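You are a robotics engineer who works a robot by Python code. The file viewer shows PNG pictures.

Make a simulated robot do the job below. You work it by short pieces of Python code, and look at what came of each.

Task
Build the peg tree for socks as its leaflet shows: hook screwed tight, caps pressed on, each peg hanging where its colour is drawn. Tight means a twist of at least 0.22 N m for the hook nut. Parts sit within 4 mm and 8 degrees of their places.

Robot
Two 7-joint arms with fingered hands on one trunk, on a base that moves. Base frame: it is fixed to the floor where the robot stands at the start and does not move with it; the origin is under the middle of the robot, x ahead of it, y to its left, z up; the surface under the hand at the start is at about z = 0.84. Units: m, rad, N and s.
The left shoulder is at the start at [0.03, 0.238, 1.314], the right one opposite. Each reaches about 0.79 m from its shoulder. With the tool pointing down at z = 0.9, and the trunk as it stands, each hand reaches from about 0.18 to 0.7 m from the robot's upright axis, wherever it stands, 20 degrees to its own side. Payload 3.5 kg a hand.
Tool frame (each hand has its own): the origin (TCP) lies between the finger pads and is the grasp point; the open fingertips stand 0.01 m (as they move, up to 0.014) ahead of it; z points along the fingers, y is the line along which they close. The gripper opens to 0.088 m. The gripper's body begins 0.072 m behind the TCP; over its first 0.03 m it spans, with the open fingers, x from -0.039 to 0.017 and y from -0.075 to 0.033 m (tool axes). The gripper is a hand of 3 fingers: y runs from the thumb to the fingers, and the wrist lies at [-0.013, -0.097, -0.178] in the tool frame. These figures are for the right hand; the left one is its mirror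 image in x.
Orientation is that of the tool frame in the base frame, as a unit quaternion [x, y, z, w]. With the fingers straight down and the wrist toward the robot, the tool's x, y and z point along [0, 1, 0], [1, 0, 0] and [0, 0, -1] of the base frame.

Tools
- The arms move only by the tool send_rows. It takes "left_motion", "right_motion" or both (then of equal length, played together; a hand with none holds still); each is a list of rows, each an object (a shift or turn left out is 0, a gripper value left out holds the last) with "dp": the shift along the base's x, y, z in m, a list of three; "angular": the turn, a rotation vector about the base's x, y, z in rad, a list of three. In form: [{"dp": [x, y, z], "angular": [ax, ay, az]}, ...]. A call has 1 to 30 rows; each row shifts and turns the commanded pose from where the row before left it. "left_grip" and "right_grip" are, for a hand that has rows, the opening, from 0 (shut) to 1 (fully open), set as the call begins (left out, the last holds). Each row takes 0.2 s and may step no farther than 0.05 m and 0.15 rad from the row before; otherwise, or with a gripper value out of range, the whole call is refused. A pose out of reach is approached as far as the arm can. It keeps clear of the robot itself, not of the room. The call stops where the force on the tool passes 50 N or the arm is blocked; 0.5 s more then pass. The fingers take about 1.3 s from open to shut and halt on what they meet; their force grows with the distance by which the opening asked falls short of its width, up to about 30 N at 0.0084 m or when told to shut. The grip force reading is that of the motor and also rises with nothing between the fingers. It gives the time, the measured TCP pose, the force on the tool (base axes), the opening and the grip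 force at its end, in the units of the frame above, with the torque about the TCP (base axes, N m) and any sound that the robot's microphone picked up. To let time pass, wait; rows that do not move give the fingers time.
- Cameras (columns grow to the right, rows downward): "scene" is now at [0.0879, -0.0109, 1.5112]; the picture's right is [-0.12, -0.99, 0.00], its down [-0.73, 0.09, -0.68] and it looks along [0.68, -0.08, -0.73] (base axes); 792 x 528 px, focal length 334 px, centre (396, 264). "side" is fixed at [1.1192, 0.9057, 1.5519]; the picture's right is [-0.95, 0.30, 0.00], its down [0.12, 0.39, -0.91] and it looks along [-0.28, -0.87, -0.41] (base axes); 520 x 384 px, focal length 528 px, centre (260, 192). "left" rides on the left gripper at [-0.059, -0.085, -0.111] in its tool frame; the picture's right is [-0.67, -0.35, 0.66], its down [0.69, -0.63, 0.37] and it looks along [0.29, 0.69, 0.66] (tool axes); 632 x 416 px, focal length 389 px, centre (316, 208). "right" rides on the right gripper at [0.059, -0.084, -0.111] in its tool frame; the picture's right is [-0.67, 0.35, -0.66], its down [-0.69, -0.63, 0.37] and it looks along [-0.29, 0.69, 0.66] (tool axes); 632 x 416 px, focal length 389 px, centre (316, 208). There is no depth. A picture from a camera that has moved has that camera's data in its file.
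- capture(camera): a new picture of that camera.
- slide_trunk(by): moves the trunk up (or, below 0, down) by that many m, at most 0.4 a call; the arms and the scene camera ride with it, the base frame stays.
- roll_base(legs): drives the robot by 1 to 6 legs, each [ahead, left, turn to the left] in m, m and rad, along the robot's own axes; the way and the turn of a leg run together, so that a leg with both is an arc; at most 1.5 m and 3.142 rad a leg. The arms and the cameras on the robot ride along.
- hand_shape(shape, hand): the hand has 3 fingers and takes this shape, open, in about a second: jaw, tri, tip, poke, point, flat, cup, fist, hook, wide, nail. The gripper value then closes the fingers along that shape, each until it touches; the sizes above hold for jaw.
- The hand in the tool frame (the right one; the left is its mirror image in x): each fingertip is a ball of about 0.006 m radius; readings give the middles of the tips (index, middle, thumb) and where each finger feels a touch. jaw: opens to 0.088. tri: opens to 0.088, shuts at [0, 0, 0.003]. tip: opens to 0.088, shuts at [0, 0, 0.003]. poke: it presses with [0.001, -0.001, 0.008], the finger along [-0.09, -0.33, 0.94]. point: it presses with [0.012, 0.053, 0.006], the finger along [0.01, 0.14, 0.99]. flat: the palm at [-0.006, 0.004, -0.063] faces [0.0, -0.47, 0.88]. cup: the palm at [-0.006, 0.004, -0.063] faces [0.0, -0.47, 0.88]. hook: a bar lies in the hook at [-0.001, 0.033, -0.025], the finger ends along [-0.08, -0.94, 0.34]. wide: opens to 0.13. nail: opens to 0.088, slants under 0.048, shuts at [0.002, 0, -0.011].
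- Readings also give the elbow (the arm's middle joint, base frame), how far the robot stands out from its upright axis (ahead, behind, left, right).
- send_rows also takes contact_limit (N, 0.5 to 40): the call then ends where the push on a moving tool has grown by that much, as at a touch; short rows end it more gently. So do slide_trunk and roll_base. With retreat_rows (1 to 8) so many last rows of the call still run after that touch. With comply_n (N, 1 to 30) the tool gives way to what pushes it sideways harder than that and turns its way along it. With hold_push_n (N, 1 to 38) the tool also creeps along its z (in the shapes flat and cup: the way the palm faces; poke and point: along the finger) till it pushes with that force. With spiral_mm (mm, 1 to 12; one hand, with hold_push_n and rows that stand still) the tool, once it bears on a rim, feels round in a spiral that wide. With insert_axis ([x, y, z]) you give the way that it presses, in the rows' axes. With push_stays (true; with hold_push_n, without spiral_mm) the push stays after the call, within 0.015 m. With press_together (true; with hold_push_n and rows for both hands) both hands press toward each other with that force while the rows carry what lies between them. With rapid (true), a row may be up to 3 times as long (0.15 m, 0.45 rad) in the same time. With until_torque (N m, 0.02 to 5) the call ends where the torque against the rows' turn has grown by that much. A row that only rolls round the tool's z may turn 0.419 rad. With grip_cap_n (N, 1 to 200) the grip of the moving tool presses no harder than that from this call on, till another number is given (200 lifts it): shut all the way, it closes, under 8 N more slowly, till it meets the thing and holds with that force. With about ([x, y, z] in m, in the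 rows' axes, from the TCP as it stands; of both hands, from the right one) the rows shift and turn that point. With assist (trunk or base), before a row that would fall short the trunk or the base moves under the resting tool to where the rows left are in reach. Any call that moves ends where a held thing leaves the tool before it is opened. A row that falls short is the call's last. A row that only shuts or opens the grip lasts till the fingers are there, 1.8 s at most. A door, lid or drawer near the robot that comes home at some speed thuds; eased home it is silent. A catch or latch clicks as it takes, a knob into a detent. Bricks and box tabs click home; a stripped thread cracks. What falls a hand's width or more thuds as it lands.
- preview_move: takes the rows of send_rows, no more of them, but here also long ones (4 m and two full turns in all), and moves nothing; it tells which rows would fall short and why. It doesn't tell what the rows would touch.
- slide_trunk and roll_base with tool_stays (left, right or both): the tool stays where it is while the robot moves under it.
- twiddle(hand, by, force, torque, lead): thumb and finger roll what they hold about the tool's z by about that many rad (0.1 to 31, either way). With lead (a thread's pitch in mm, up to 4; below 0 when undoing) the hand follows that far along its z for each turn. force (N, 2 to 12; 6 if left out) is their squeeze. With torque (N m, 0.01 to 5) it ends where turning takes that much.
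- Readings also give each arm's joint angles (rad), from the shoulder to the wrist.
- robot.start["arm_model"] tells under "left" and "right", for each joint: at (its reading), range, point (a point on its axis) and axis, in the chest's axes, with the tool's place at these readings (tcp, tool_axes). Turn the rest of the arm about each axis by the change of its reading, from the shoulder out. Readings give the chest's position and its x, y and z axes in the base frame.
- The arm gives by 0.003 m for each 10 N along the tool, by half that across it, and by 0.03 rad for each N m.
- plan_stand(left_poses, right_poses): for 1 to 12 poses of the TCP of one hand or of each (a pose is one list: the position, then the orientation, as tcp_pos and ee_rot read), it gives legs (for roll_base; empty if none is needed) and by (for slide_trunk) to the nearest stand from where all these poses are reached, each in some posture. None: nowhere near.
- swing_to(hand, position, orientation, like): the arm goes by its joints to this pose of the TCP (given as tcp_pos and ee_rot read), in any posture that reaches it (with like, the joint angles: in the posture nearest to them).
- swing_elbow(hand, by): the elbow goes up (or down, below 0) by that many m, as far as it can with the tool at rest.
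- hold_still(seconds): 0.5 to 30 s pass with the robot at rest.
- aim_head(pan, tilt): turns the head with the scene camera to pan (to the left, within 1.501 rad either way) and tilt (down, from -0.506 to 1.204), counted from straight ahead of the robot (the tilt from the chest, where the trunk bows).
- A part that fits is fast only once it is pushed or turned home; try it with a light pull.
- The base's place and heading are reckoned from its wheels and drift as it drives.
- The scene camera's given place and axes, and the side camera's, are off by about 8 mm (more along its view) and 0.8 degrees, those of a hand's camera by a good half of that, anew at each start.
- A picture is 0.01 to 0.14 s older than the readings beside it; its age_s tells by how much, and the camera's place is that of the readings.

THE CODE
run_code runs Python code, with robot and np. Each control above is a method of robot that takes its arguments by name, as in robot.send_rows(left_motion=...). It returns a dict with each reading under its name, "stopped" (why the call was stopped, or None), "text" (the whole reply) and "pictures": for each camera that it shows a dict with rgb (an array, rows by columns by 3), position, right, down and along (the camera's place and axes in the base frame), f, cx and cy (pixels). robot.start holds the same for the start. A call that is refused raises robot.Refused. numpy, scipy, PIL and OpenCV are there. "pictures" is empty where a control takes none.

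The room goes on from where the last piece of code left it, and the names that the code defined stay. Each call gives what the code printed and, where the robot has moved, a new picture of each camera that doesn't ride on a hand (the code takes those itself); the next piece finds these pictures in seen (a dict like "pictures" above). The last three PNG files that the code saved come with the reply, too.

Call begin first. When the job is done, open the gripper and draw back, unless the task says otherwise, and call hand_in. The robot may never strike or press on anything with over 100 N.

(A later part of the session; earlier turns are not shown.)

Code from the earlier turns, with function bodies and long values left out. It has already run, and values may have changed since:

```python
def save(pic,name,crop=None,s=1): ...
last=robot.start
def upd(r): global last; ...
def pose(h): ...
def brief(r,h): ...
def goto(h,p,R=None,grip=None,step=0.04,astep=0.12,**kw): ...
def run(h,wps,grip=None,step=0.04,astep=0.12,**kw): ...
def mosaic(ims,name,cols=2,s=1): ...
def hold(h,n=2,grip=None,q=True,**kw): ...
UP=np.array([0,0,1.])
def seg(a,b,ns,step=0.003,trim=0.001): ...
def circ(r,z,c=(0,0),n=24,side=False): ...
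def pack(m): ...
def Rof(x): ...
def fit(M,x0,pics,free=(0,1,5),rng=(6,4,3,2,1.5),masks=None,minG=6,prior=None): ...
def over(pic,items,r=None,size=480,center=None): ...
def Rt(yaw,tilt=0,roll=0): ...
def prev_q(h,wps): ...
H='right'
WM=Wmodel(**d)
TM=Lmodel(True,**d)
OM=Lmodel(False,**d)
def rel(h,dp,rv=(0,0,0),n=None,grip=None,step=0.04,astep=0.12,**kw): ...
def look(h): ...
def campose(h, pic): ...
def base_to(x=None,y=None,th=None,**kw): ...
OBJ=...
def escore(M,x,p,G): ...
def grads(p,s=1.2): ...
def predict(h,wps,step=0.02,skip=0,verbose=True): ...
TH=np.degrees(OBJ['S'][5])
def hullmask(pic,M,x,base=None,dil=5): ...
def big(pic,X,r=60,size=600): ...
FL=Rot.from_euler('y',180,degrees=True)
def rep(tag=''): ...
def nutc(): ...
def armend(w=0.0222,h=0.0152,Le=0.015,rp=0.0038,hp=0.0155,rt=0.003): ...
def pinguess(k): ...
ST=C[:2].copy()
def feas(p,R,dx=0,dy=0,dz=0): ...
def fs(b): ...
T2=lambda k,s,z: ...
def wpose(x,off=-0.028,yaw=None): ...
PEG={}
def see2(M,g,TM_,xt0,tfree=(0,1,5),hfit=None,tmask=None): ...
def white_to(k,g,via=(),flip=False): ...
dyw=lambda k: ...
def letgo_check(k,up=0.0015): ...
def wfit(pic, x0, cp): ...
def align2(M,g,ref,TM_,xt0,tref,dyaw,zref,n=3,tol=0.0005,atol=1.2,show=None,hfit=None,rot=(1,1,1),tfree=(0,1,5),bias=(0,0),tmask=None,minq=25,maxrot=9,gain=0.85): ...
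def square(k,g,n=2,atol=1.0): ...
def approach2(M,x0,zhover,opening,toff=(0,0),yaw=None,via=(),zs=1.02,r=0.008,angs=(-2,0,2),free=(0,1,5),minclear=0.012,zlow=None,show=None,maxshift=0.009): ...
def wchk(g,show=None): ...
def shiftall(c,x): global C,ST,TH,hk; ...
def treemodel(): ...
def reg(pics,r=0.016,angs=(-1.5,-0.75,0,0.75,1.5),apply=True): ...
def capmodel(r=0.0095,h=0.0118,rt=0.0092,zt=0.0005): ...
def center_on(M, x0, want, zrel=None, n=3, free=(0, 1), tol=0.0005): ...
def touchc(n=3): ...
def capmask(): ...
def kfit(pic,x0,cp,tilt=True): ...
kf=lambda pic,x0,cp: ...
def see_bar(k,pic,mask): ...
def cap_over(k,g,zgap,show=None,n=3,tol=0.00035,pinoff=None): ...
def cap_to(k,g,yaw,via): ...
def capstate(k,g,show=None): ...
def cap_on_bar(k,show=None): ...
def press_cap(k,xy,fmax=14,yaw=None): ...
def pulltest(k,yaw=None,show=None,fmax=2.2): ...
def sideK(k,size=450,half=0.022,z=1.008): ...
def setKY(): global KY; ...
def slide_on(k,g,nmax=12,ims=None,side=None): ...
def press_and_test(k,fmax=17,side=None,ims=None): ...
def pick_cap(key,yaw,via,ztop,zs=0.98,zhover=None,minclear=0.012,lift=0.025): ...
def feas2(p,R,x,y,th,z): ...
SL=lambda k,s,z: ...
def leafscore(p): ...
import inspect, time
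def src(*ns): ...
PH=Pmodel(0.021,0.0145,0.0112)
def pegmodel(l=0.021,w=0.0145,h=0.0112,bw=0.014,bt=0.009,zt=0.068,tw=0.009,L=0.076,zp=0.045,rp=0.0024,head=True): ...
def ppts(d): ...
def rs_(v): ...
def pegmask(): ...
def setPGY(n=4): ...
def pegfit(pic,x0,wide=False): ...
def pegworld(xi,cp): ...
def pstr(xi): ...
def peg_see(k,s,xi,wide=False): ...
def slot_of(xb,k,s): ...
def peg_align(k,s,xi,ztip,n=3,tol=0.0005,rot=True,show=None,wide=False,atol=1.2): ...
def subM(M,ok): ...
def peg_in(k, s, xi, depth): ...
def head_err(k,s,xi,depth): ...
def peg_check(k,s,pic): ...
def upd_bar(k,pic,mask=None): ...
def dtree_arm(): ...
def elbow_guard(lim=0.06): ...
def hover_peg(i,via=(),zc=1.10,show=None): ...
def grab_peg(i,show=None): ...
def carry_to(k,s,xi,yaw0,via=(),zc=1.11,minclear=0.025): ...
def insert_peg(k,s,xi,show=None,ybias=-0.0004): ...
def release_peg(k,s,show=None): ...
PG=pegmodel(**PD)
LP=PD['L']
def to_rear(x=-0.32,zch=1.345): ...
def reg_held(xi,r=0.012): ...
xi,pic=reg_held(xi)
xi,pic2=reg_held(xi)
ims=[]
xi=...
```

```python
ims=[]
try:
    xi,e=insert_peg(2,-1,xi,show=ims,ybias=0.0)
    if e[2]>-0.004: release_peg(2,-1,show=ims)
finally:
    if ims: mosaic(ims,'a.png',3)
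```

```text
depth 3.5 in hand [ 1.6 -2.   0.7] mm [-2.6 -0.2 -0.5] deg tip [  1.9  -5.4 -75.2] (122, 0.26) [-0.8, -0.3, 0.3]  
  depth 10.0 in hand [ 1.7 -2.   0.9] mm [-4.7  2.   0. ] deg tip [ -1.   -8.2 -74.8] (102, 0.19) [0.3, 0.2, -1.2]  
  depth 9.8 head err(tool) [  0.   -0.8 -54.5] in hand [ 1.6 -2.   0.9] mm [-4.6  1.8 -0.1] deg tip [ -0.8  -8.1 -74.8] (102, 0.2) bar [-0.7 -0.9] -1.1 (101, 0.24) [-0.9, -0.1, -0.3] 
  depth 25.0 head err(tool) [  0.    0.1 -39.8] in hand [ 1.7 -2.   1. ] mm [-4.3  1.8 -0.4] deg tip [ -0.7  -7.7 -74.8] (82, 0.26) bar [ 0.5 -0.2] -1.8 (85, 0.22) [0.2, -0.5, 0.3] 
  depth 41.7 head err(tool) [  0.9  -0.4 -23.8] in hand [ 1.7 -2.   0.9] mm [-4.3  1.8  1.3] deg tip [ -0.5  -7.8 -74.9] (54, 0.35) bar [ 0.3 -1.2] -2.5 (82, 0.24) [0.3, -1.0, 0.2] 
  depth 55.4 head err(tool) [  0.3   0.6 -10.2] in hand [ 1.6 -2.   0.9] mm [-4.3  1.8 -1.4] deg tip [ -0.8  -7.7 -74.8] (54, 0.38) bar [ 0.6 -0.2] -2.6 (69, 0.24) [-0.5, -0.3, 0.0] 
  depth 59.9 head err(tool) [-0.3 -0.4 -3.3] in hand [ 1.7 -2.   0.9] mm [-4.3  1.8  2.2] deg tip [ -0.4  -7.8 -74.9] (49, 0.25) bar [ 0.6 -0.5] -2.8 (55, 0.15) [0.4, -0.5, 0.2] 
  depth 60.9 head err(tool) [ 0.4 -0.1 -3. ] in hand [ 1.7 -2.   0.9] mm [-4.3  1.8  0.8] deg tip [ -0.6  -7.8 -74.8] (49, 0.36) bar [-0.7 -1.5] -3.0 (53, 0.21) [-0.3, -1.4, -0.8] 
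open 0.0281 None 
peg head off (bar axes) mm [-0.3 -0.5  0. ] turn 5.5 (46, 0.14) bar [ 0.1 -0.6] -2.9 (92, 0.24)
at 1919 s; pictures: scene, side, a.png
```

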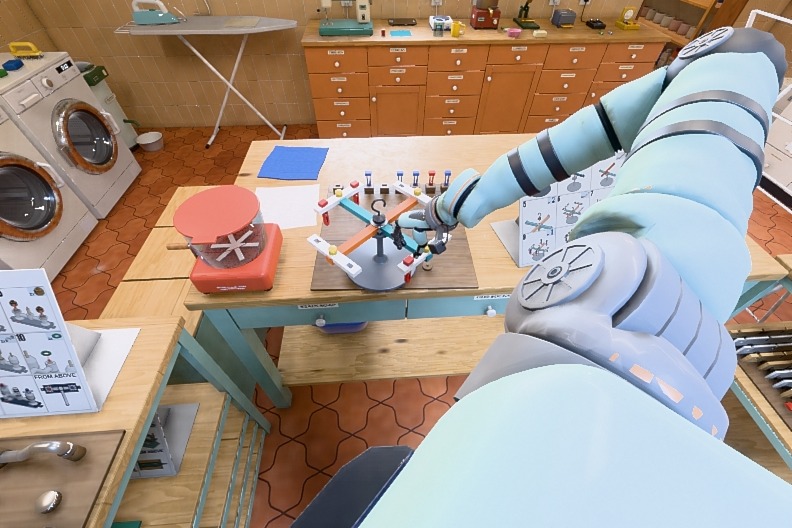

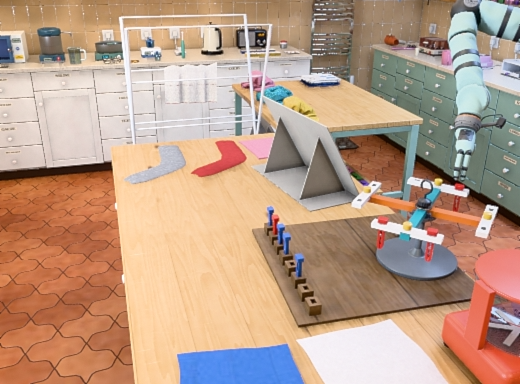

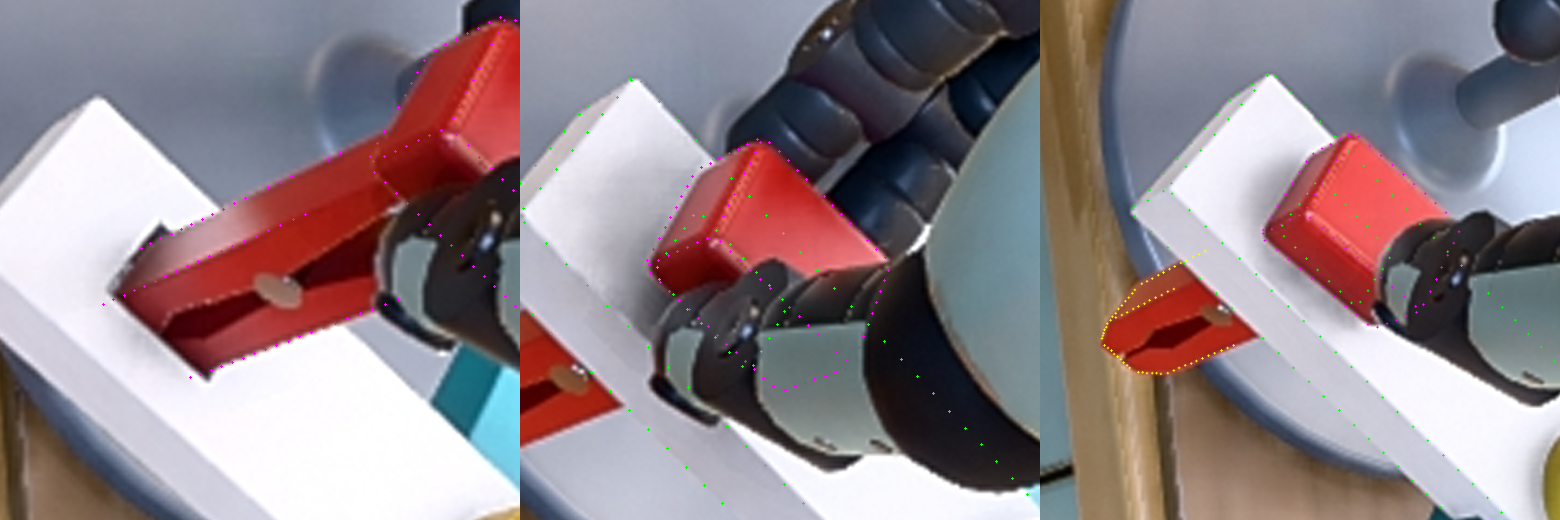

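```python
def to_front(x=-0.10,zch=1.232,show=None):
    p0_,R0=pose(H)
    wps=[([p0_[0],p0_[1],1.14],R0),([0.5*(p0_[0]+0.38),0.5*(p0_[1]-0.14),1.20],R0),([0.38,-0.14,1.222],Rt(20))]
    t=prev_q(H,wps);res_=predict(H,wps,verbose=False,skip=3);print('predicted',res_.min(0).round(3))
    if 'fall short' in t or res_[:,:3].min()<0.035: print(t);predict(H,wps);raise RuntimeError('reach')
    r=run(H,wps,q=True,step=0.035,astep=0.11)
    if r['stopped']: brief(r,H);raise RuntimeError('stop')
    r=base_to(x,-0.03,0.738 if abs(last['robot x, y, heading'][2]-0.738)>0.03 else None)
    if r['stopped']: raise RuntimeError('base')
    r=upd(robot.slide_trunk(by=float(zch-last['chest position'][2])));print('trunk',r['chest position'],r['stopped'],r['right_tcp_pos'])
    if r['stopped']: raise RuntimeError('trunk')
    r=run(H,[([0.47,-0.09,1.19],Rt(20))],q=True,step=0.035);p1=look(H)
    r=run(H,[([0.50,-0.17,1.17],Rt(20))],q=True,step=0.035);p2=look(H)
    im=reg([p1,p2])
    if show is not None: show+=im
ims=[]
try:
    to_front(show=ims)
finally:
    if ims: mosaic(ims,'a.png',2,s=1.3)
print(PEG[6],ST,TH)
```

```text
predicted [0.096 0.327 0.311 0.276 0.   ]
base [-0.1036, -0.0276, 0.739] None [0.0244, 0.4242, 1.2739] [0.5971, -0.1386, 1.2173]
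trunk [-0.1138, -0.0398, 1.233] None [0.5913, -0.1395, 1.1115]
registered: shift mm [-1.3  0.3] turn 0.87 (460, 0.22)
[ 0.6917 -0.254   0.9248  0.      0.      1.5148] [ 0.3759 -0.0657] 42.44570812918305
at 1930 s; pictures: scene, side, a.png
```

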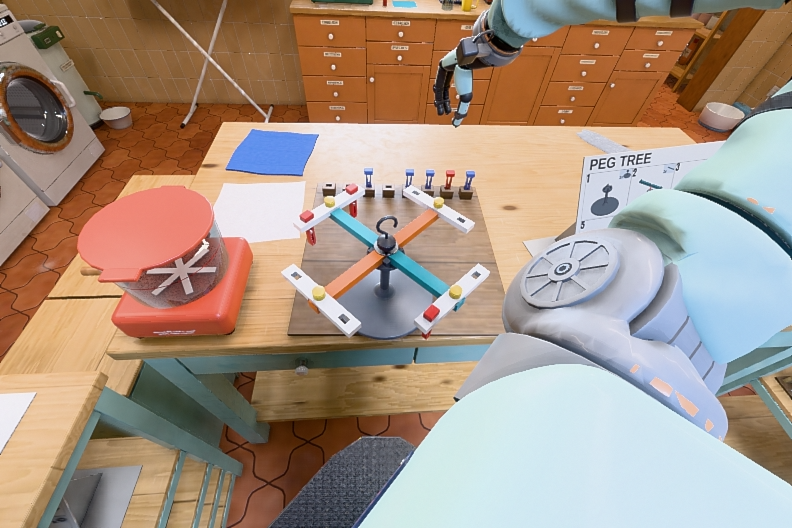

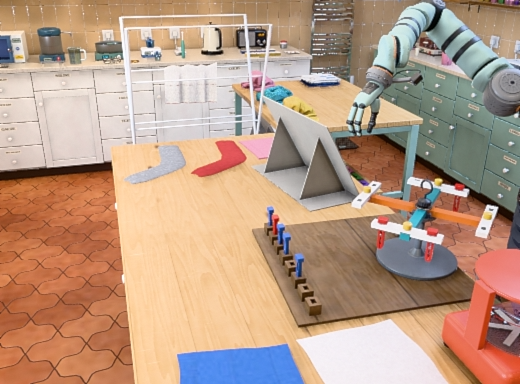

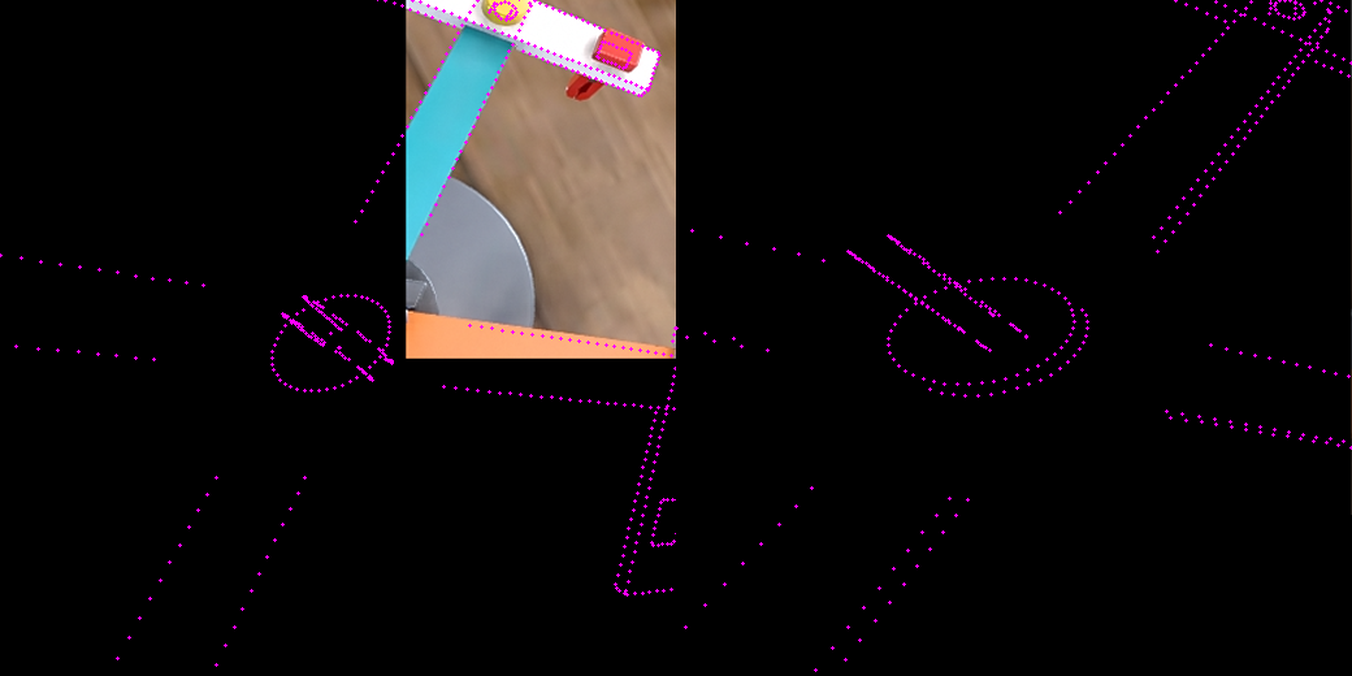

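```python
exec(inspect.getsource(hover_peg).replace('r=0.008,st=0.001','r=0.012,st=0.001').replace('[:2])>0.008','[:2])>0.012'))
ims=[]
try:
    hover_peg(6,show=ims)
    xi=grab_peg(6,show=ims)
finally:
    if ims: mosaic(ims,'a.png',3)
```

```text
predicted [0.063 0.108 0.384 0.218 0.   ] [0.102 0.131 0.384 0.218 0.   ]
seen [ 0.6923 -0.2533  0.9248] 87.5 (45, 0.2) shift mm [0.6 0.7] tree 0.078 leaf 0.117 app 0.398 elbow [0.3384, -0.346, 1.2342]
colour [255  94  87]
   in tool [-2.2 -2.7 16.6] (45, 0.16)
   in tool [-3.7 -2.8 -1.2] (50, 0.21)
   in tool [-2.3 -2.2 -1. ] (53, 0.23)
right pos [ 0.6943 -0.2519  0.9243] rpy [-0.2 -0.  -2.8] F [-0.5, 0.0, -0.2] T [-0.03, 0.02, 0.03] w 0.0131 gf 4.4 stop None
[[0.0045, 0.0078, 0.0027], [-0.0092, 0.0068, 0.003], [0.0003, -0.0083, 0.002]] tree 0.062 leaf 0.108 app 0.397 elbow [0.3431, -0.3377, 1.2177]
head y in tool [-0.0013 -0.0141] 4
in hand [ 1.9 -1.3  1.5] mm [-0.8  0.2 -4.5] deg tip [  1.6  -2.4 -74.5] (137, 0.26) 0.0097
at 1949 s; pictures: scene, side, a.png
```

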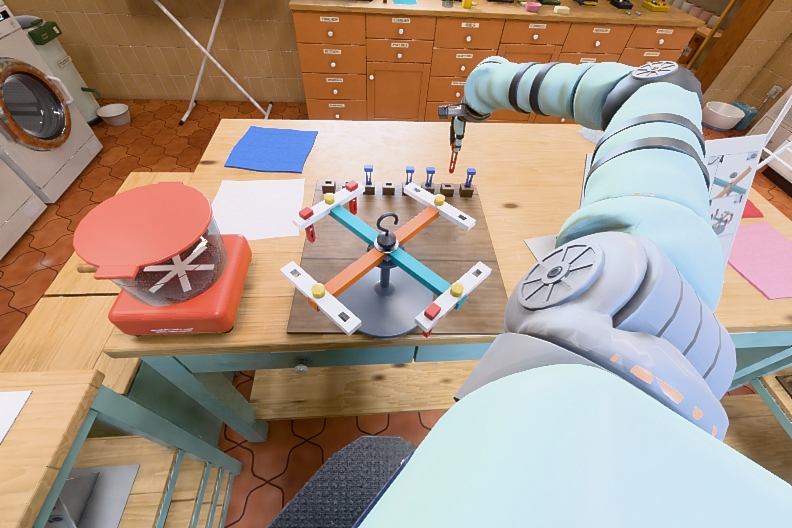

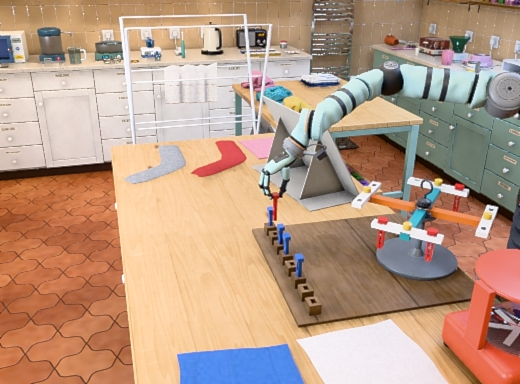

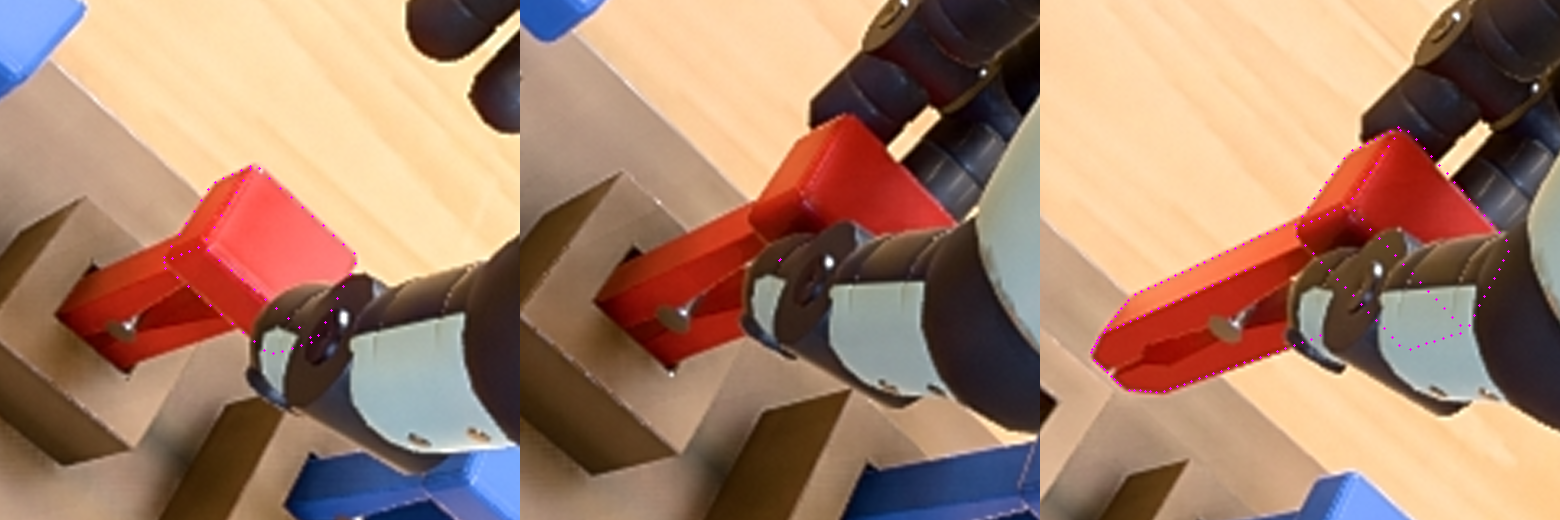

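```python
to_rear()
xi,pic=reg_held(xi)
r=run(H,[([0.27,-0.16,1.20],Rt(42)),([0.27,-0.16,1.16],Rt(42))],q=True,step=0.025,astep=0.08);rep()
xi,pic2=reg_held(xi)
ims=reg([pic,pic2])
def armM(r0=0.04,r1=0.125,w=None):
    w=w or AW;m=[]
    for sg in(1,-1):
        for sy in(1,-1):
            m+=seg([sg*r0,sy*w/2,0],[sg*r1,sy*w/2,0],[UP,(0,sy,0)],0.003)
    return pack(m)
print(np.abs(TM[0]).max(0),TM[0][:,2].min(),np.abs(OM[0]).max(0))
AW=2*np.abs(TM[0][:,1]).max()
def arm_dirs(pics):
    out={}
    for nm,a in (('T',0),('O',np.pi/2)):
        x0=np.r_[ST,0.9957,0,0,OBJ['S'][5]+a];x,q=fit(armM(),x0,pics,free=(0,1,5),rng=(6,4,2.5,1.5));out[nm]=x
        print(nm,np.degrees(x[5]).round(2),(Rof(x).inv().apply((x-x0)[:3])*1000).round(1),q)
    return out
AD=arm_dirs([pic,pic2])
for k in range(4):
    upd_bar(k,pic2);print(k,np.degrees(OBJ['B%d'%k][5]).round(1),OBJ['B%d'%k][:2])
mosaic([over(p_,[(armM(),AD['T']),(armM(),AD['O'])]+[(WM,OBJ['B%d'%k]) for k in range(4)],size=800,r=230,center=np.r_[ST,1.0]) for p_ in (pic2,)],'a.png',1)
```

```text
predicted [0.115 0.14  0.346 0.639 0.   ]
trunk [-0.1246, -0.0512, 1.3453] None [0.5997, -0.1397, 1.2254] 0.0108
base [-0.3186, -0.0303, 0.749] None [-0.199, 0.4232, 1.2827] [0.3834, -0.1392, 1.2292]
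0.0111 
in hand [ 1.3 -1.3  1.9] mm [-2.8  0.3 -5.2] deg tip [  0.5  -4.9 -74. ] (143, 0.23)
 [ 0.2718 -0.1583  1.1601] F None T [-0.01, 0.0, -0.01] w 0.0111  
in hand [ 1.5 -1.3  1.9] mm [-2.7  0.6 -5. ] deg tip [  0.4  -4.9 -74. ] (141, 0.35)
registered: shift mm [2.9 2.6] turn -0.47 (1336, 0.48)
[0.1598 0.0111 0.0152] -0.0152 [0.1598 0.0111 0.0152]
T 42.08 [0.  0.5 0. ] (193, 0.21)
O 132.04 [-0.  -0.1  0. ] (114, 0.24)
0 132.6 [0.4858 0.0345]
1 222.3 [0.2812 0.0456]
2 129.3 [ 0.2712 -0.1591]
3 222.2 [ 0.4748 -0.1694]
at 1959 s; pictures: scene, side, a.png
```

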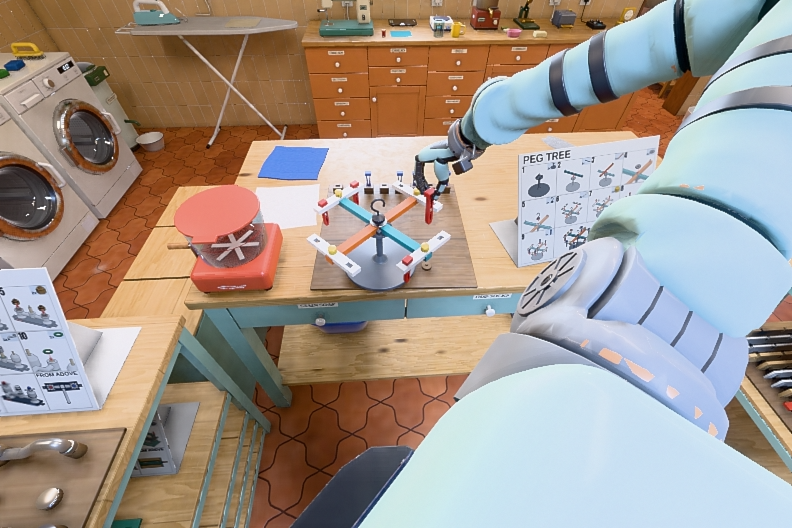

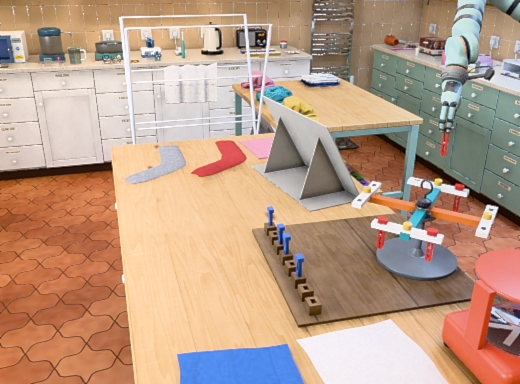

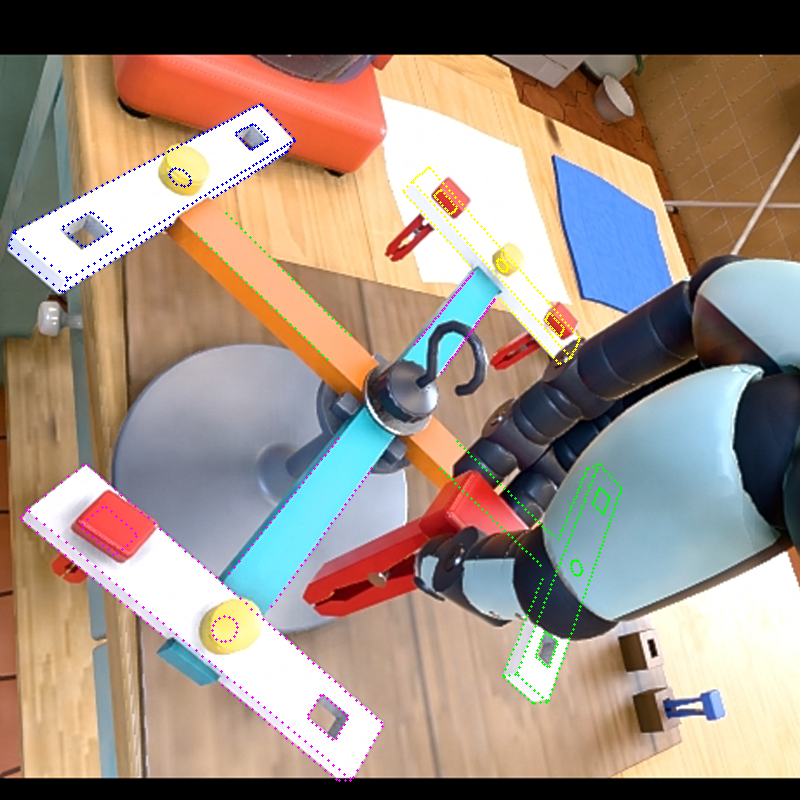

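```python
def ideal_yaw(k): return OBJ['S'][5]+(k+1)*np.pi/2+np.radians(0.1)
print(np.degrees(ideal_yaw(2))-180)
exec(inspect.getsource(peg_align).replace("dy=(xb[5]-xw[5]+np.pi/2)","dy=(ideal_yaw(k)-np.radians(0.7)-xw[5]+np.pi/2)").replace("e=sl+[0,0,ztip]-tip","e=sl+[0,0,ztip]-tip+(cp[1]*FL).apply([0,YB,0])*[1,1,0]"))
YB=-0.0005
def insert_peg(k,s,xi,show=None,ybias=0.0):
    zb=OBJ['B%d'%k][2];dep=lambda:zb-(pose(H)[0][2]+xi[2]-LP);z_in=xi[2]
    for j,dz in enumerate((0.006,0.007)):
        r=rel(H,[0,0,-dz],step=0.002,q=True,contact_limit=1.5)
        pic,cp,x,q,xw,M=peg_in(k,s,xi,dep());print('  depth %.1f'%(dep()*1000),pstr(x),q,r['right_force'],r['stopped'] or '',r.get('sound',''))
        if show is not None and j==1: show.append(over(pic,[(M,xw)],size=520,r=60,center=SL(k,s,1.02)))
        if r['stopped'] or x[2]-z_in>0.0018 or np.degrees(np.abs(x[3:5]-xi[3:5])).max()>4.5:
            mosaic([pic,over(pic,[(M,xw)],size=520,r=60,center=SL(k,s,1.02))],'err.png',2);raise RuntimeError('entry')
        xi=x
    for it in range(8):
        pic,x,xw,M,xb,e,ok=head_err(k,s,xi,dep())
        if not ok or x[2]-z_in>0.0025:
            mosaic([pic,over(pic,[(M,xw),(WM,xb)],size=520,r=70,center=SL(k,s,1.015))],'err.png',2);raise RuntimeError('check')
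        xi=x;da=(ideal_yaw(k)-xb[5]+np.pi/2)%np.pi-np.pi/2;rad=slot_of(xb,k,s)-xb[:3];sq=np.cross([0,0,da],rad)
        print('     off square %.1f deg'%np.degrees(-da),'peg turn %.1f'%np.degrees((xw[5]-ideal_yaw(k)+np.pi/2)%np.pi-np.pi/2))
        if e[2]>-0.0030: break
        n_=np.linalg.norm(sq);sq=sq*min(1,0.002/max(n_,1e-9))
        d=0.6*(e+(pose(H)[1]*FL).apply([0,-0.0007,0]))+0.8*sq
        dz=min(0.015,-e[2]-0.005) if e[2]<-0.008 else -e[2]-0.0018
        r=rel(H,[d[0],d[1],-dz],step=0.002 if dz>0.005 else 0.001,q=True,contact_limit=1.5)
        if r['stopped']:
            brief(r,H)
            if e[2]+dz<-0.006: raise RuntimeError('touch')
            pic,x,xw,M,xb,e,ok=head_err(k,s,xi,dep());break
    if show is not None: show.append(over(pic,[(M,xw),(WM,xb)],size=520,r=70,center=SL(k,s,1.015)))
    return xi,e
ims=[]
carry_to(2,1,xi,42)
setPGY()
try:
    xi,xb,et=peg_align(2,1,xi,0.010,n=2,tol=0.001,show=ims,wide=True)
    xi,xb,et=peg_align(2,1,xi,0.003,n=4,show=ims,rot=False)
    ims.append(big(look(H),SL(2,1,1.005),r=30,size=520))
finally:
    if ims: mosaic(ims,'a.png',3)
```

```text
132.07528307283718
yaw 44.3 predicted [0.041 0.225 0.365 0.455 0.   ]
[ 0.3086 -0.2001  1.0981] tree 0.090 leaf 0.247 app 0.376 elbow [0.0525, -0.3989, 1.4551] 0.0111
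head y in tool [-0.0012 -0.0138] 4
  err(tool) mm [  1.8  -1.2 -11. ] deg [-0.4 -3.7  0.8] in hand [ 1.9 -1.2  1.5] mm [-2.4  2.4 -4.1] deg tip [ -1.4  -4.2 -74.4] (142, 0.32) bar [-0.9 -2.2] (156, 0.2) w 0.0127
  err(tool) mm [ 1.  -1.2  0.6] deg [-0.2 -0.8  1.1] in hand [ 1.9 -1.2  1.4] mm [-2.5  2.5 -4.7] deg tip [ -1.7  -4.3 -74.4] (144, 0.43) bar [-2.2 -2.3] (151, 0.22) w 0.0129
  err(tool) mm [ 0.9  1.3 -0.8] deg [-0.2 -0.7  1. ] in hand [ 1.9 -1.2  1.4] mm [-2.6  2.5 -4.7] deg tip [ -1.7  -4.4 -74.4] (143, 0.26) bar [ 0.6 -0.7] (154, 0.22) w 0.0129
  err(tool) mm [ 0.3  0.9 -7.8] deg [-0.1 -0.6  1.1] in hand [ 1.9 -1.2  1.4] mm [-2.5  2.3 -4.7] deg tip [ -1.4  -4.3 -74.4] (142, 0.29) bar [ 0.6 -0.7] (154, 0.22) w 0.0129
  err(tool) mm [-3.6 -1.8  0.7] deg [1.  1.8 1.4] in hand [ 1.6 -1.2  1.6] mm [-1.6  0.1 -5.1] deg tip [  1.2  -3.4 -74.3] (139, 0.29) bar [-2.5 -1.9] (149, 0.23) w 0.0135
  err(tool) mm [-1.1 -0.3  0.2] deg [1.  1.9 1.8] in hand [ 1.5 -1.2  1.6] mm [-1.7  0.1 -5.3] deg tip [  1.2  -3.4 -74.3] (144, 0.39) bar [-1.6 -0.7] (152, 0.21) w 0.0135
  err(tool) mm [-0.3 -2.3 -1. ] deg [-0.4  3.4  0.2] in hand [ 1.9 -1.2  1.1] mm [ 0.4  0.2 -3.8] deg tip [  1.7  -0.6 -74.9] (142, 0.29) bar [ 0.2 -1.6] (158, 0.16) w 0.0114
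  err(tool) mm [ 2.4  0.9 -0.1] deg [-1.1  1.5  2.4] in hand [ 1.6 -1.2  1.4] mm [-0.6  1.9 -6.1] deg tip [ -1.   -1.8 -74.5] (126, 0.19) bar [-1.5 -0.4] (149, 0.22) w 0.0114
at 1970 s; pictures: scene, side, a.png
```

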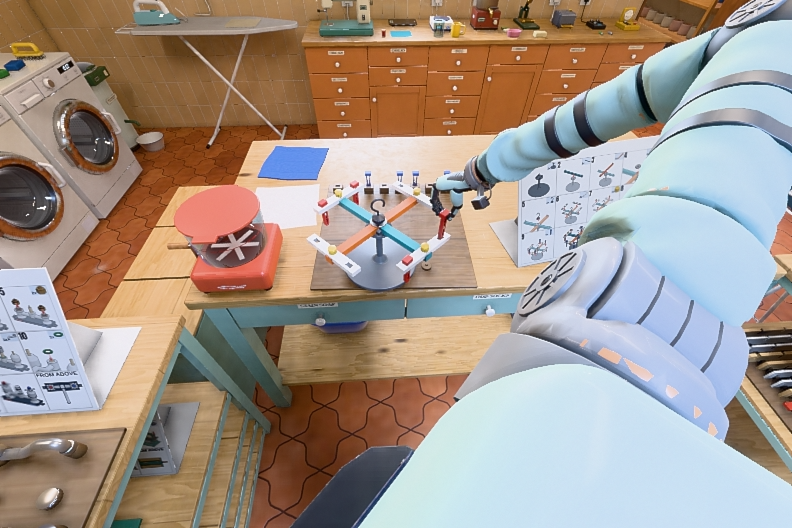

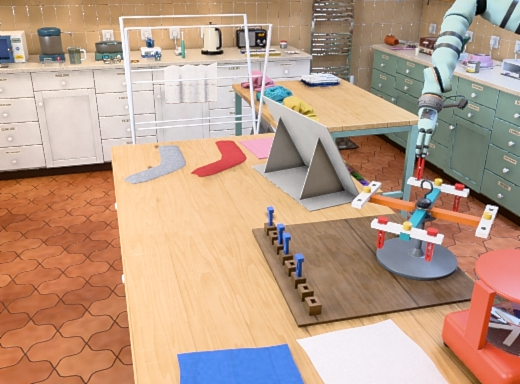

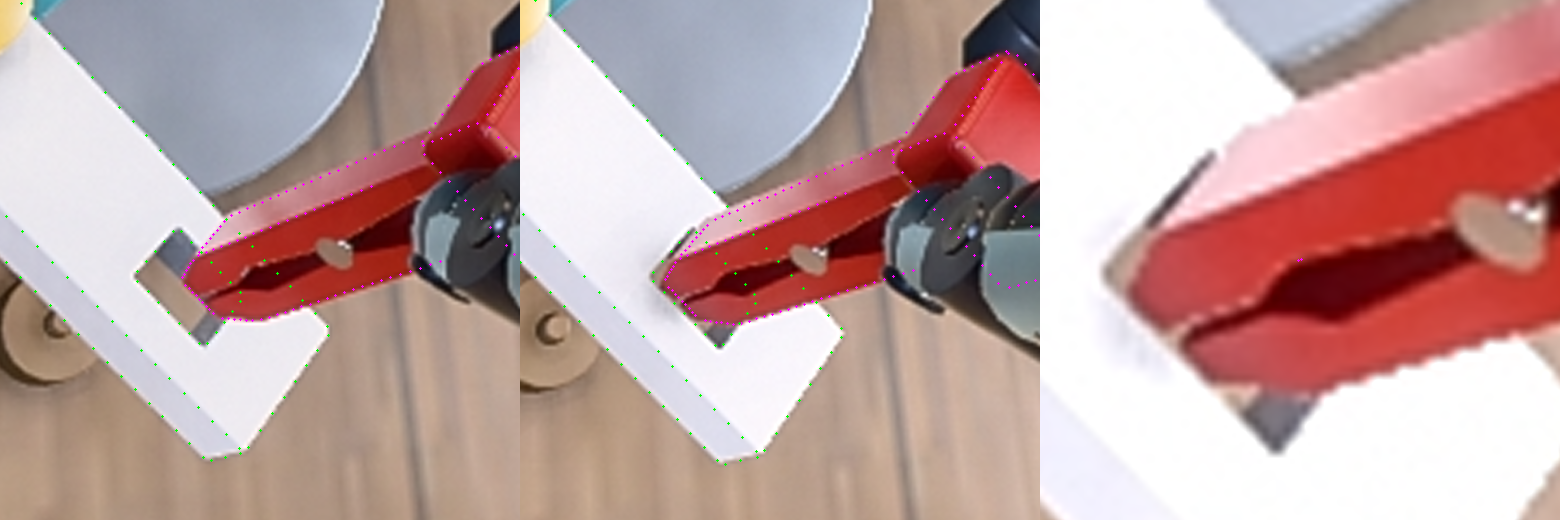

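```python
pa=look(H);print(pose(H)[0],last['right_force'],last['right_touch'],last['right_grip_width'],last['right_gripper_force'])
r=rel(H,[0,0,0.004],step=0.002,q=True);hold(H,3);setPGY()
ims=[]
for j in range(3):
    pic,cp,x,q,xw,xb,qb,m=peg_see(2,1,xi,True);tip=xw[:3]+Rof(xw).apply([0,0,-LP])
    print(pstr(x),q,((cp[1]*FL).inv().apply(slot_of(xb,2,1)-tip)*1000).round(1),cp[0],last['right_grip_width'],last['right_gripper_force'],np.degrees(xb[5]).round(1))
mosaic([big(pa,SL(2,1,1.03),r=65,size=750),over(pic,[(PG,xw),(WM,xb)],size=750,r=65,center=SL(2,1,1.03))],'a.png',2)
```

```text
[ 0.301  -0.201   1.0808] [0.5, 0.2, -0.8] [[0.0065, 0.0074, 0.0032], [-0.009, 0.0064, 0.0041], [0.0006, -0.0087, 0.0029]] 0.0114 4.9
head y in tool [-0.0014 -0.0136] 4
in hand [ 1.5 -1.4  1.7] mm [-0.1  0.3 -4.2] deg tip [  1.   -1.5 -74.3] (141, 0.32) [ 0.2  0.2 -5.8] [ 0.3    -0.2003  1.0836] 0.012 4.9 129.4
in hand [ 1.5 -1.4  1.7] mm [-0.1  0.4 -4.1] deg tip [  1.   -1.4 -74.3] (140, 0.32) [ 0.2  0.1 -5.8] [ 0.3    -0.2003  1.0836] 0.012 4.6 129.4
in hand [ 1.5 -1.4  1.7] mm [-0.1  0.4 -3.7] deg tip [  1.   -1.4 -74.3] (139, 0.31) [ 0.3  0.1 -5.8] [ 0.3    -0.2003  1.0836] 0.012 5.0 129.4
at 1974 s; pictures: scene, side, a.png
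```

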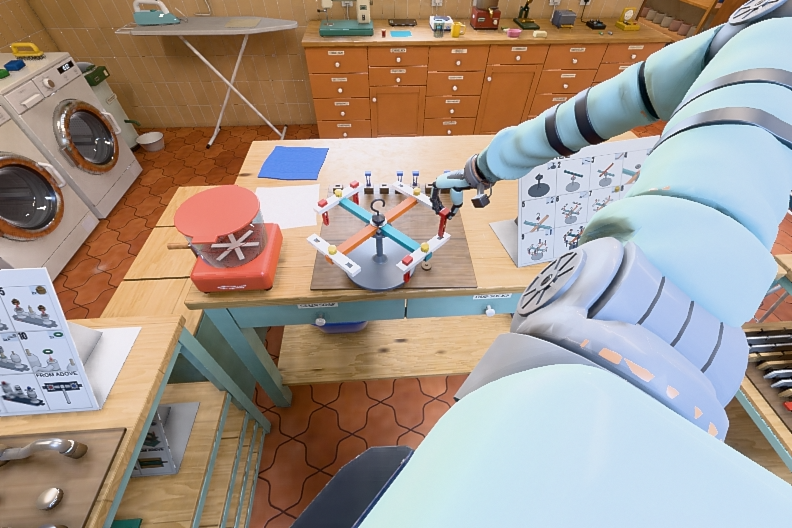

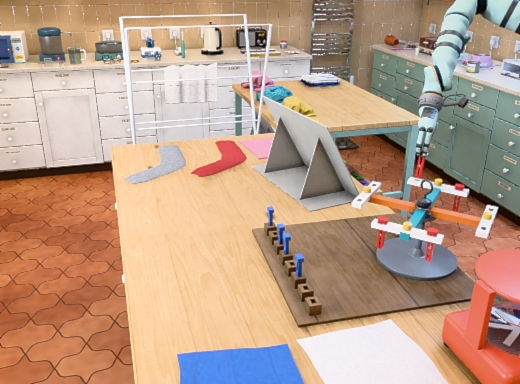

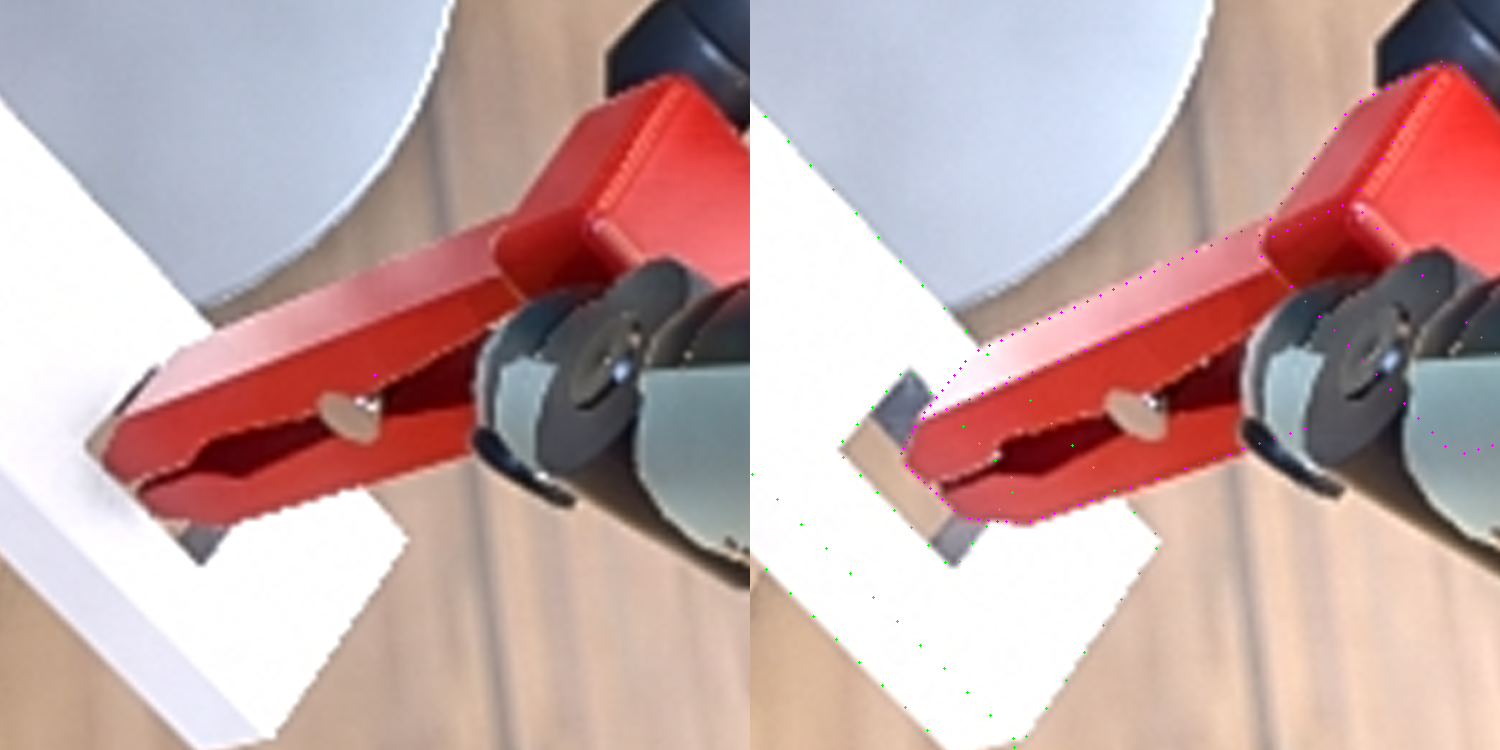

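```python
xi=x
ims=[]
try:
    xi,xb,et=peg_align(2,1,xi,0.0035,n=2,show=None,rot=False,tol=0.0007)
    if abs(et[0])<0.0015 and abs(et[1])<0.001:
        xi,e=insert_peg(2,1,xi,show=ims)
        if e[2]>-0.004: release_peg(2,1,show=ims)
finally:
    if ims: mosaic(ims,'a.png',3)
```

```text
err(tool) mm [ 0.3 -0.2 -2.3] deg [-0.2  2.8  0.4] in hand [ 1.5 -1.4  1.7] mm [-0.1  0.4 -4. ] deg tip [  1.   -1.4 -74.3] (142, 0.33) bar [-1.6 -0.7] (154, 0.23) w 0.012
  err(tool) mm [ 0.3  0.1 -0.7] deg [-0.1  2.8  0.7] in hand [ 1.5 -1.4  1.7] mm [-0.1  0.3 -4.3] deg tip [  1.1  -1.5 -74.3] (141, 0.32) bar [-1.1 -2.3] (155, 0.25) w 0.012
  depth 2.5 in hand [ 1.5 -1.4  1.8] mm [ 0.4  1.6 -5.7] deg tip [ -0.6  -0.7 -74.2] (120, 0.32) [0.3, -1.1, 0.2]  
  depth 8.3 in hand [ 1.4 -1.4  2.2] mm [-2.1  1.9 -4.1] deg tip [ -1.3  -4.  -73.8] (107, 0.24) [0.4, 0.7, 0.2]  
  depth 8.0 head err(tool) [  1.3   1.3 -56.9] in hand [ 1.4 -1.4  2.2] mm [-2.6  2.2 -4. ] deg tip [ -1.7  -4.6 -73.6] (108, 0.23) bar [-0.5 -1. ] -0.1 (138, 0.23) [0.3, -0.7, -1.1] 
     off square -2.8 deg peg turn -1.0
  depth 23.8 head err(tool) [ -0.8   0.8 -42. ] in hand [ 1.4 -1.4  2.5] mm [-2.8  2.8 -4.3] deg tip [ -2.6  -4.8 -73.4] (85, 0.19) bar [-0.4  0.1] 1.3 (139, 0.15) [-0.5, 1.0, 0.2] 
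     off square -1.4 deg peg turn -1.4
  depth 37.7 head err(tool) [ -0.3   0.3 -26.1] in hand [ 1.7 -1.4  2.4] mm [-2.8  2.8 -2.4] deg tip [ -2.1  -4.9 -73.4] (61, 0.4) bar [-0.8 -1.3] 2.1 (132, 0.23) [0.2, -0.1, -0.4] 
     off square -0.7 deg peg turn 0.6
  depth 53.6 head err(tool) [ -1.6  -0.3 -11.1] in hand [ 1.3 -1.4  2.4] mm [-2.8  2.8 -4.1] deg tip [ -2.7  -4.8 -73.4] (50, 0.28) bar [ 1.  -0.3] -0.0 (68, 0.32) [-0.3, -0.7, -0.6] 
     off square -2.8 deg peg turn -1.1
  depth 59.8 head err(tool) [ 0.4  0.4 -6.2] in hand [ 1.5 -1.4  2.4] mm [-2.8  2.8 -3.8] deg tip [ -2.4  -4.8 -73.4] (49, 0.29) bar [-0.6 -0.3] 2.8 (113, 0.23) [0.8, 0.0, 0.5] 
     off square 0.1 deg peg turn -0.8
  depth 63.2 head err(tool) [-0.2 -1.9 -0.1] in hand [ 1.3 -1.4  2.3] mm [-2.8  2.8 -3.8] deg tip [ -2.6  -4.8 -73.5] (38, 0.2) bar [0.3 0.5] -1.2 (51, 0.41) [-0.2, 0.7, 0.9] 
     off square -3.9 deg peg turn -0.8
open 0.0251 None 
peg head off (bar axes) mm [-0.5 -0.7  0. ] turn 1.0 (45, 0.22) bar [0.4 0.3] 0.4 (61, 0.38)
at 1992 s; pictures: scene, side, a.png
```

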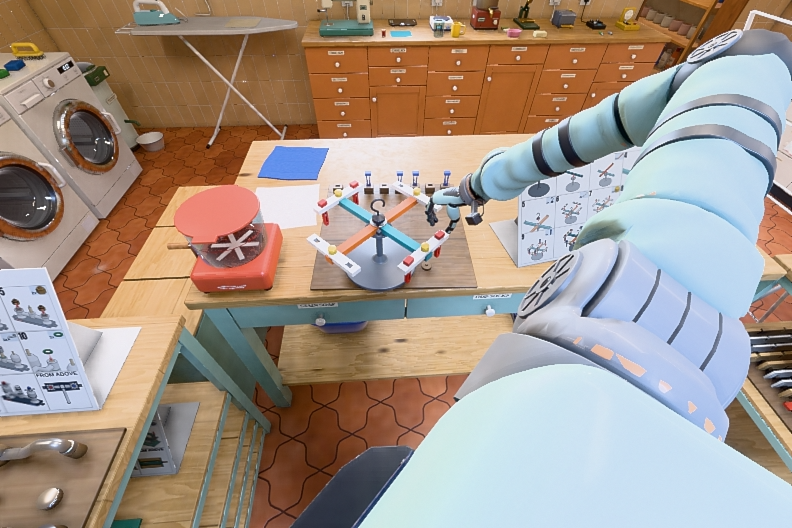

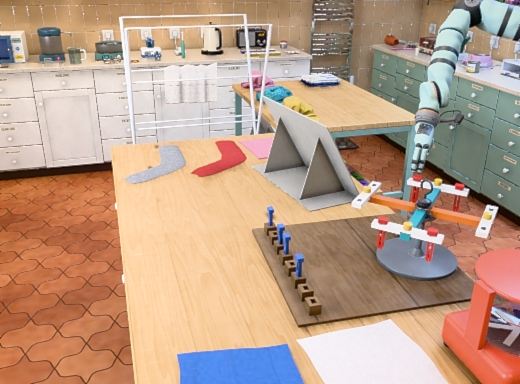

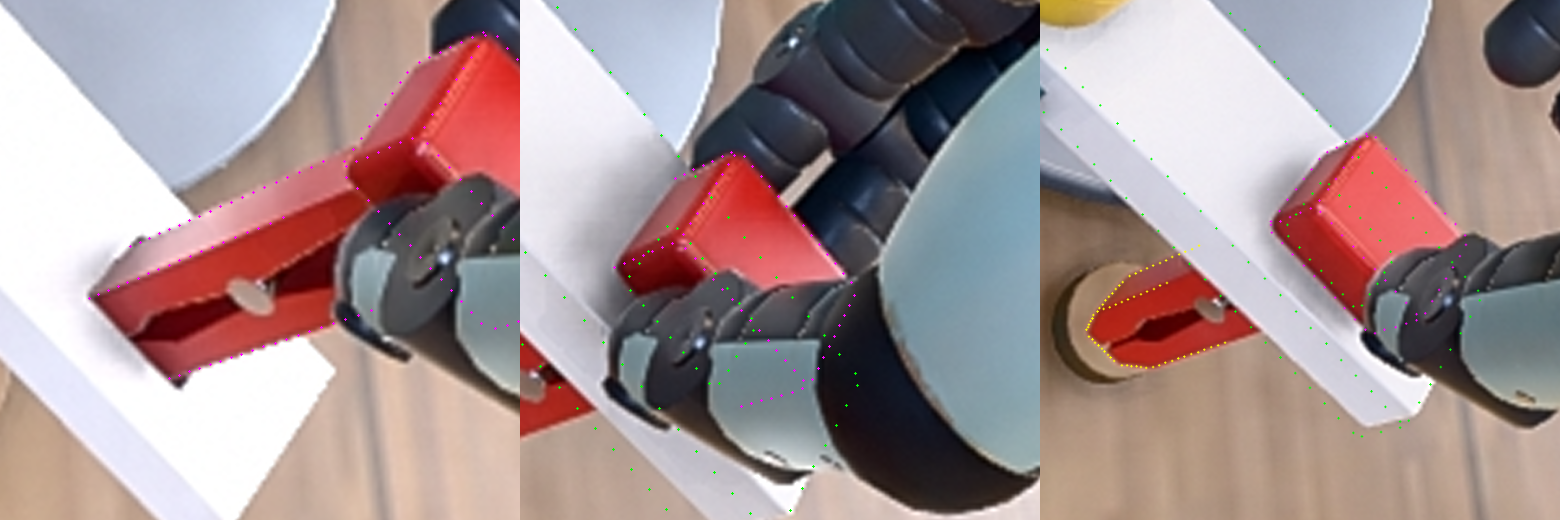

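```python
def barfit(k,pic,mask,free=(0,1,5),angs=(-3,-1.5,0,1.5,3)):
    G=grads(pic,0.7);pm=dict(pic,mask=mask);out=[]
    for a in angs:
        x0=OBJ['B%d'%k].copy();x0[3:5]=0;x0[5]=x0[5]+((ideal_yaw(k)-x0[5]+np.pi/2)%np.pi-np.pi/2)+np.radians(a)
        x,q=fit(WM,x0,[pic],free=free,rng=(6,4,2.5,1.5),masks=[mask]);out.append((escore(WM,x,pm,G),x,q))
    out.sort(key=lambda t:-t[0]);return out[0][1],out[0][2]
exec(inspect.getsource(peg_see).replace("xb,qb=fit(WM,x0,[pic],free=(0,1,5),rng=(7,4,2.5,1.5),masks=[m])","xb,qb=barfit(k,pic,m)"))
exec(inspect.getsource(head_err).replace("xb,qb=fit(WM,x0,[pic],free=(0,1,5),rng=(6,4,2.5,1.5),masks=[m])","xb,qb=barfit(k,pic,m)"))
exec(inspect.getsource(peg_check).replace("xb,qb=fit(WM,x0,[pic],free=(0,1,5),rng=(6,4,2.5,1.5),masks=[m])","xb,qb=barfit(k,pic,m)"))
exec(inspect.getsource(upd_bar).replace("xb,qb=fit(WM,x0,[pic],free=(0,1,5),rng=(6,4,2.5,1.5),masks=[pic['mask'] if mask is None else mask])","xb,qb=barfit(k,pic,pic['mask'] if mask is None else mask)"))
wrap=lambda a:(a+np.pi/2)%np.pi-np.pi/2
def audit(k,pic,pegs=(1,-1),show=None):
    x0=OBJ['B%d'%k].copy();x0[3:5]=0;m=pic['mask'].copy()
    for s in pegs: m=hullmask(pic,PH,np.r_[slot_of(x0,k,s)+[0,0,0.0112],0,0,x0[5]],base=m,dil=4)
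    m=hullmask(pic,pack(circ(0.0095,0)+circ(0.0095,0.013)),x0,base=m,dil=2)
    xb,qb=barfit(k,pic,m);print('bar',k,'off square %.1f deg'%np.degrees(wrap(xb[5]-ideal_yaw(k))),((xb-x0)[:2]*1000).round(1),qb);items=[(WM,xb)];res={}
    for s in pegs:
        sl=slot_of(xb,k,s);xq=np.r_[sl+[0,0,0.0112],0,0,xb[5]];G=grads(pic,0.7);out=[]
        for a in(-5,0,5):
            xh,qh=fit(PH,xq+[0,0,0,0,0,np.radians(a)],[pic],free=(0,1,5),rng=(3,2,1.5));out.append((escore(PH,xh,pic,G),xh,qh))
        _,xh,qh=max(out,key=lambda t:t[0]);res[s]=xh
        Mv=subM(PG,PG[0][:,2]<-0.05);xv,qv=fit(Mv,xh,[pic],free=(3,4),rng=(4,2.5,1.5),masks=[hullmask(pic,WM,xb,dil=2)])
        print('   peg',s,'off mm',(Rof(xb).inv().apply((xh-xq)[:3])*1000).round(1),'turn %.1f'%np.degrees(xh[5]-xq[5]),qh,'tilt',np.degrees(xv[3:5]).round(1),qv);items+=[(PH,xh),(Mv,xv)]
    if show is not None: show.append(over(pic,items,size=750,r=150,center=x0[:3]-[0,0,0.01]))
    return xb,res
ims=[]
r=rel(H,[0,0,0.04],step=0.01,q=True)
for off in ((0.045,0.05,1.10),(0.02,0.07,1.085)):
    R=Rt(42);p_=np.r_[OBJ['B2'][:2],off[2]]+R.apply([-off[0],off[1],0])
    print(prev_q(H,[(p_,R)])[:30],predict(H,[(p_,R)],verbose=False).round(3))
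    if predict(H,[(p_,R)],verbose=False)[0,0]<0.02: continue
    r=goto(H,p_,R,q=True,step=0.02,grip=0.3);pic=look(H);xb,res=audit(2,pic,show=ims)
mosaic(ims,'a.png',2)
```

```text
every row is in reach
right fi [[0.065 0.254 0.333 0.652 0.   ]]
bar 2 off square 0.6 deg [-0.8 -0.7] (53, 0.24)
   peg 1 off mm [0.8 0.  0. ] turn -2.0 (33, 0.19) tilt [0. 0.] (2, 0.0)
   peg -1 off mm [0. 0. 0.] turn -5.0 (3, 0.0) tilt [0. 0.] (2, 0.0)
every row is in reach
right fi [[0.034 0.287 0.299 0.771 0.   ]]
bar 2 off square 0.6 deg [-1.1 -1.1] (17, 0.0)
   peg 1 off mm [0. 0. 0.] turn -5.0 (3, 0.0) tilt [0. 0.] (2, 0.0)
   peg -1 off mm [0. 0. 0.] turn -5.0 (3, 0.0) tilt [0. 0.] (2, 0.0)
at 1996 s; pictures: scene, side, a.png
```

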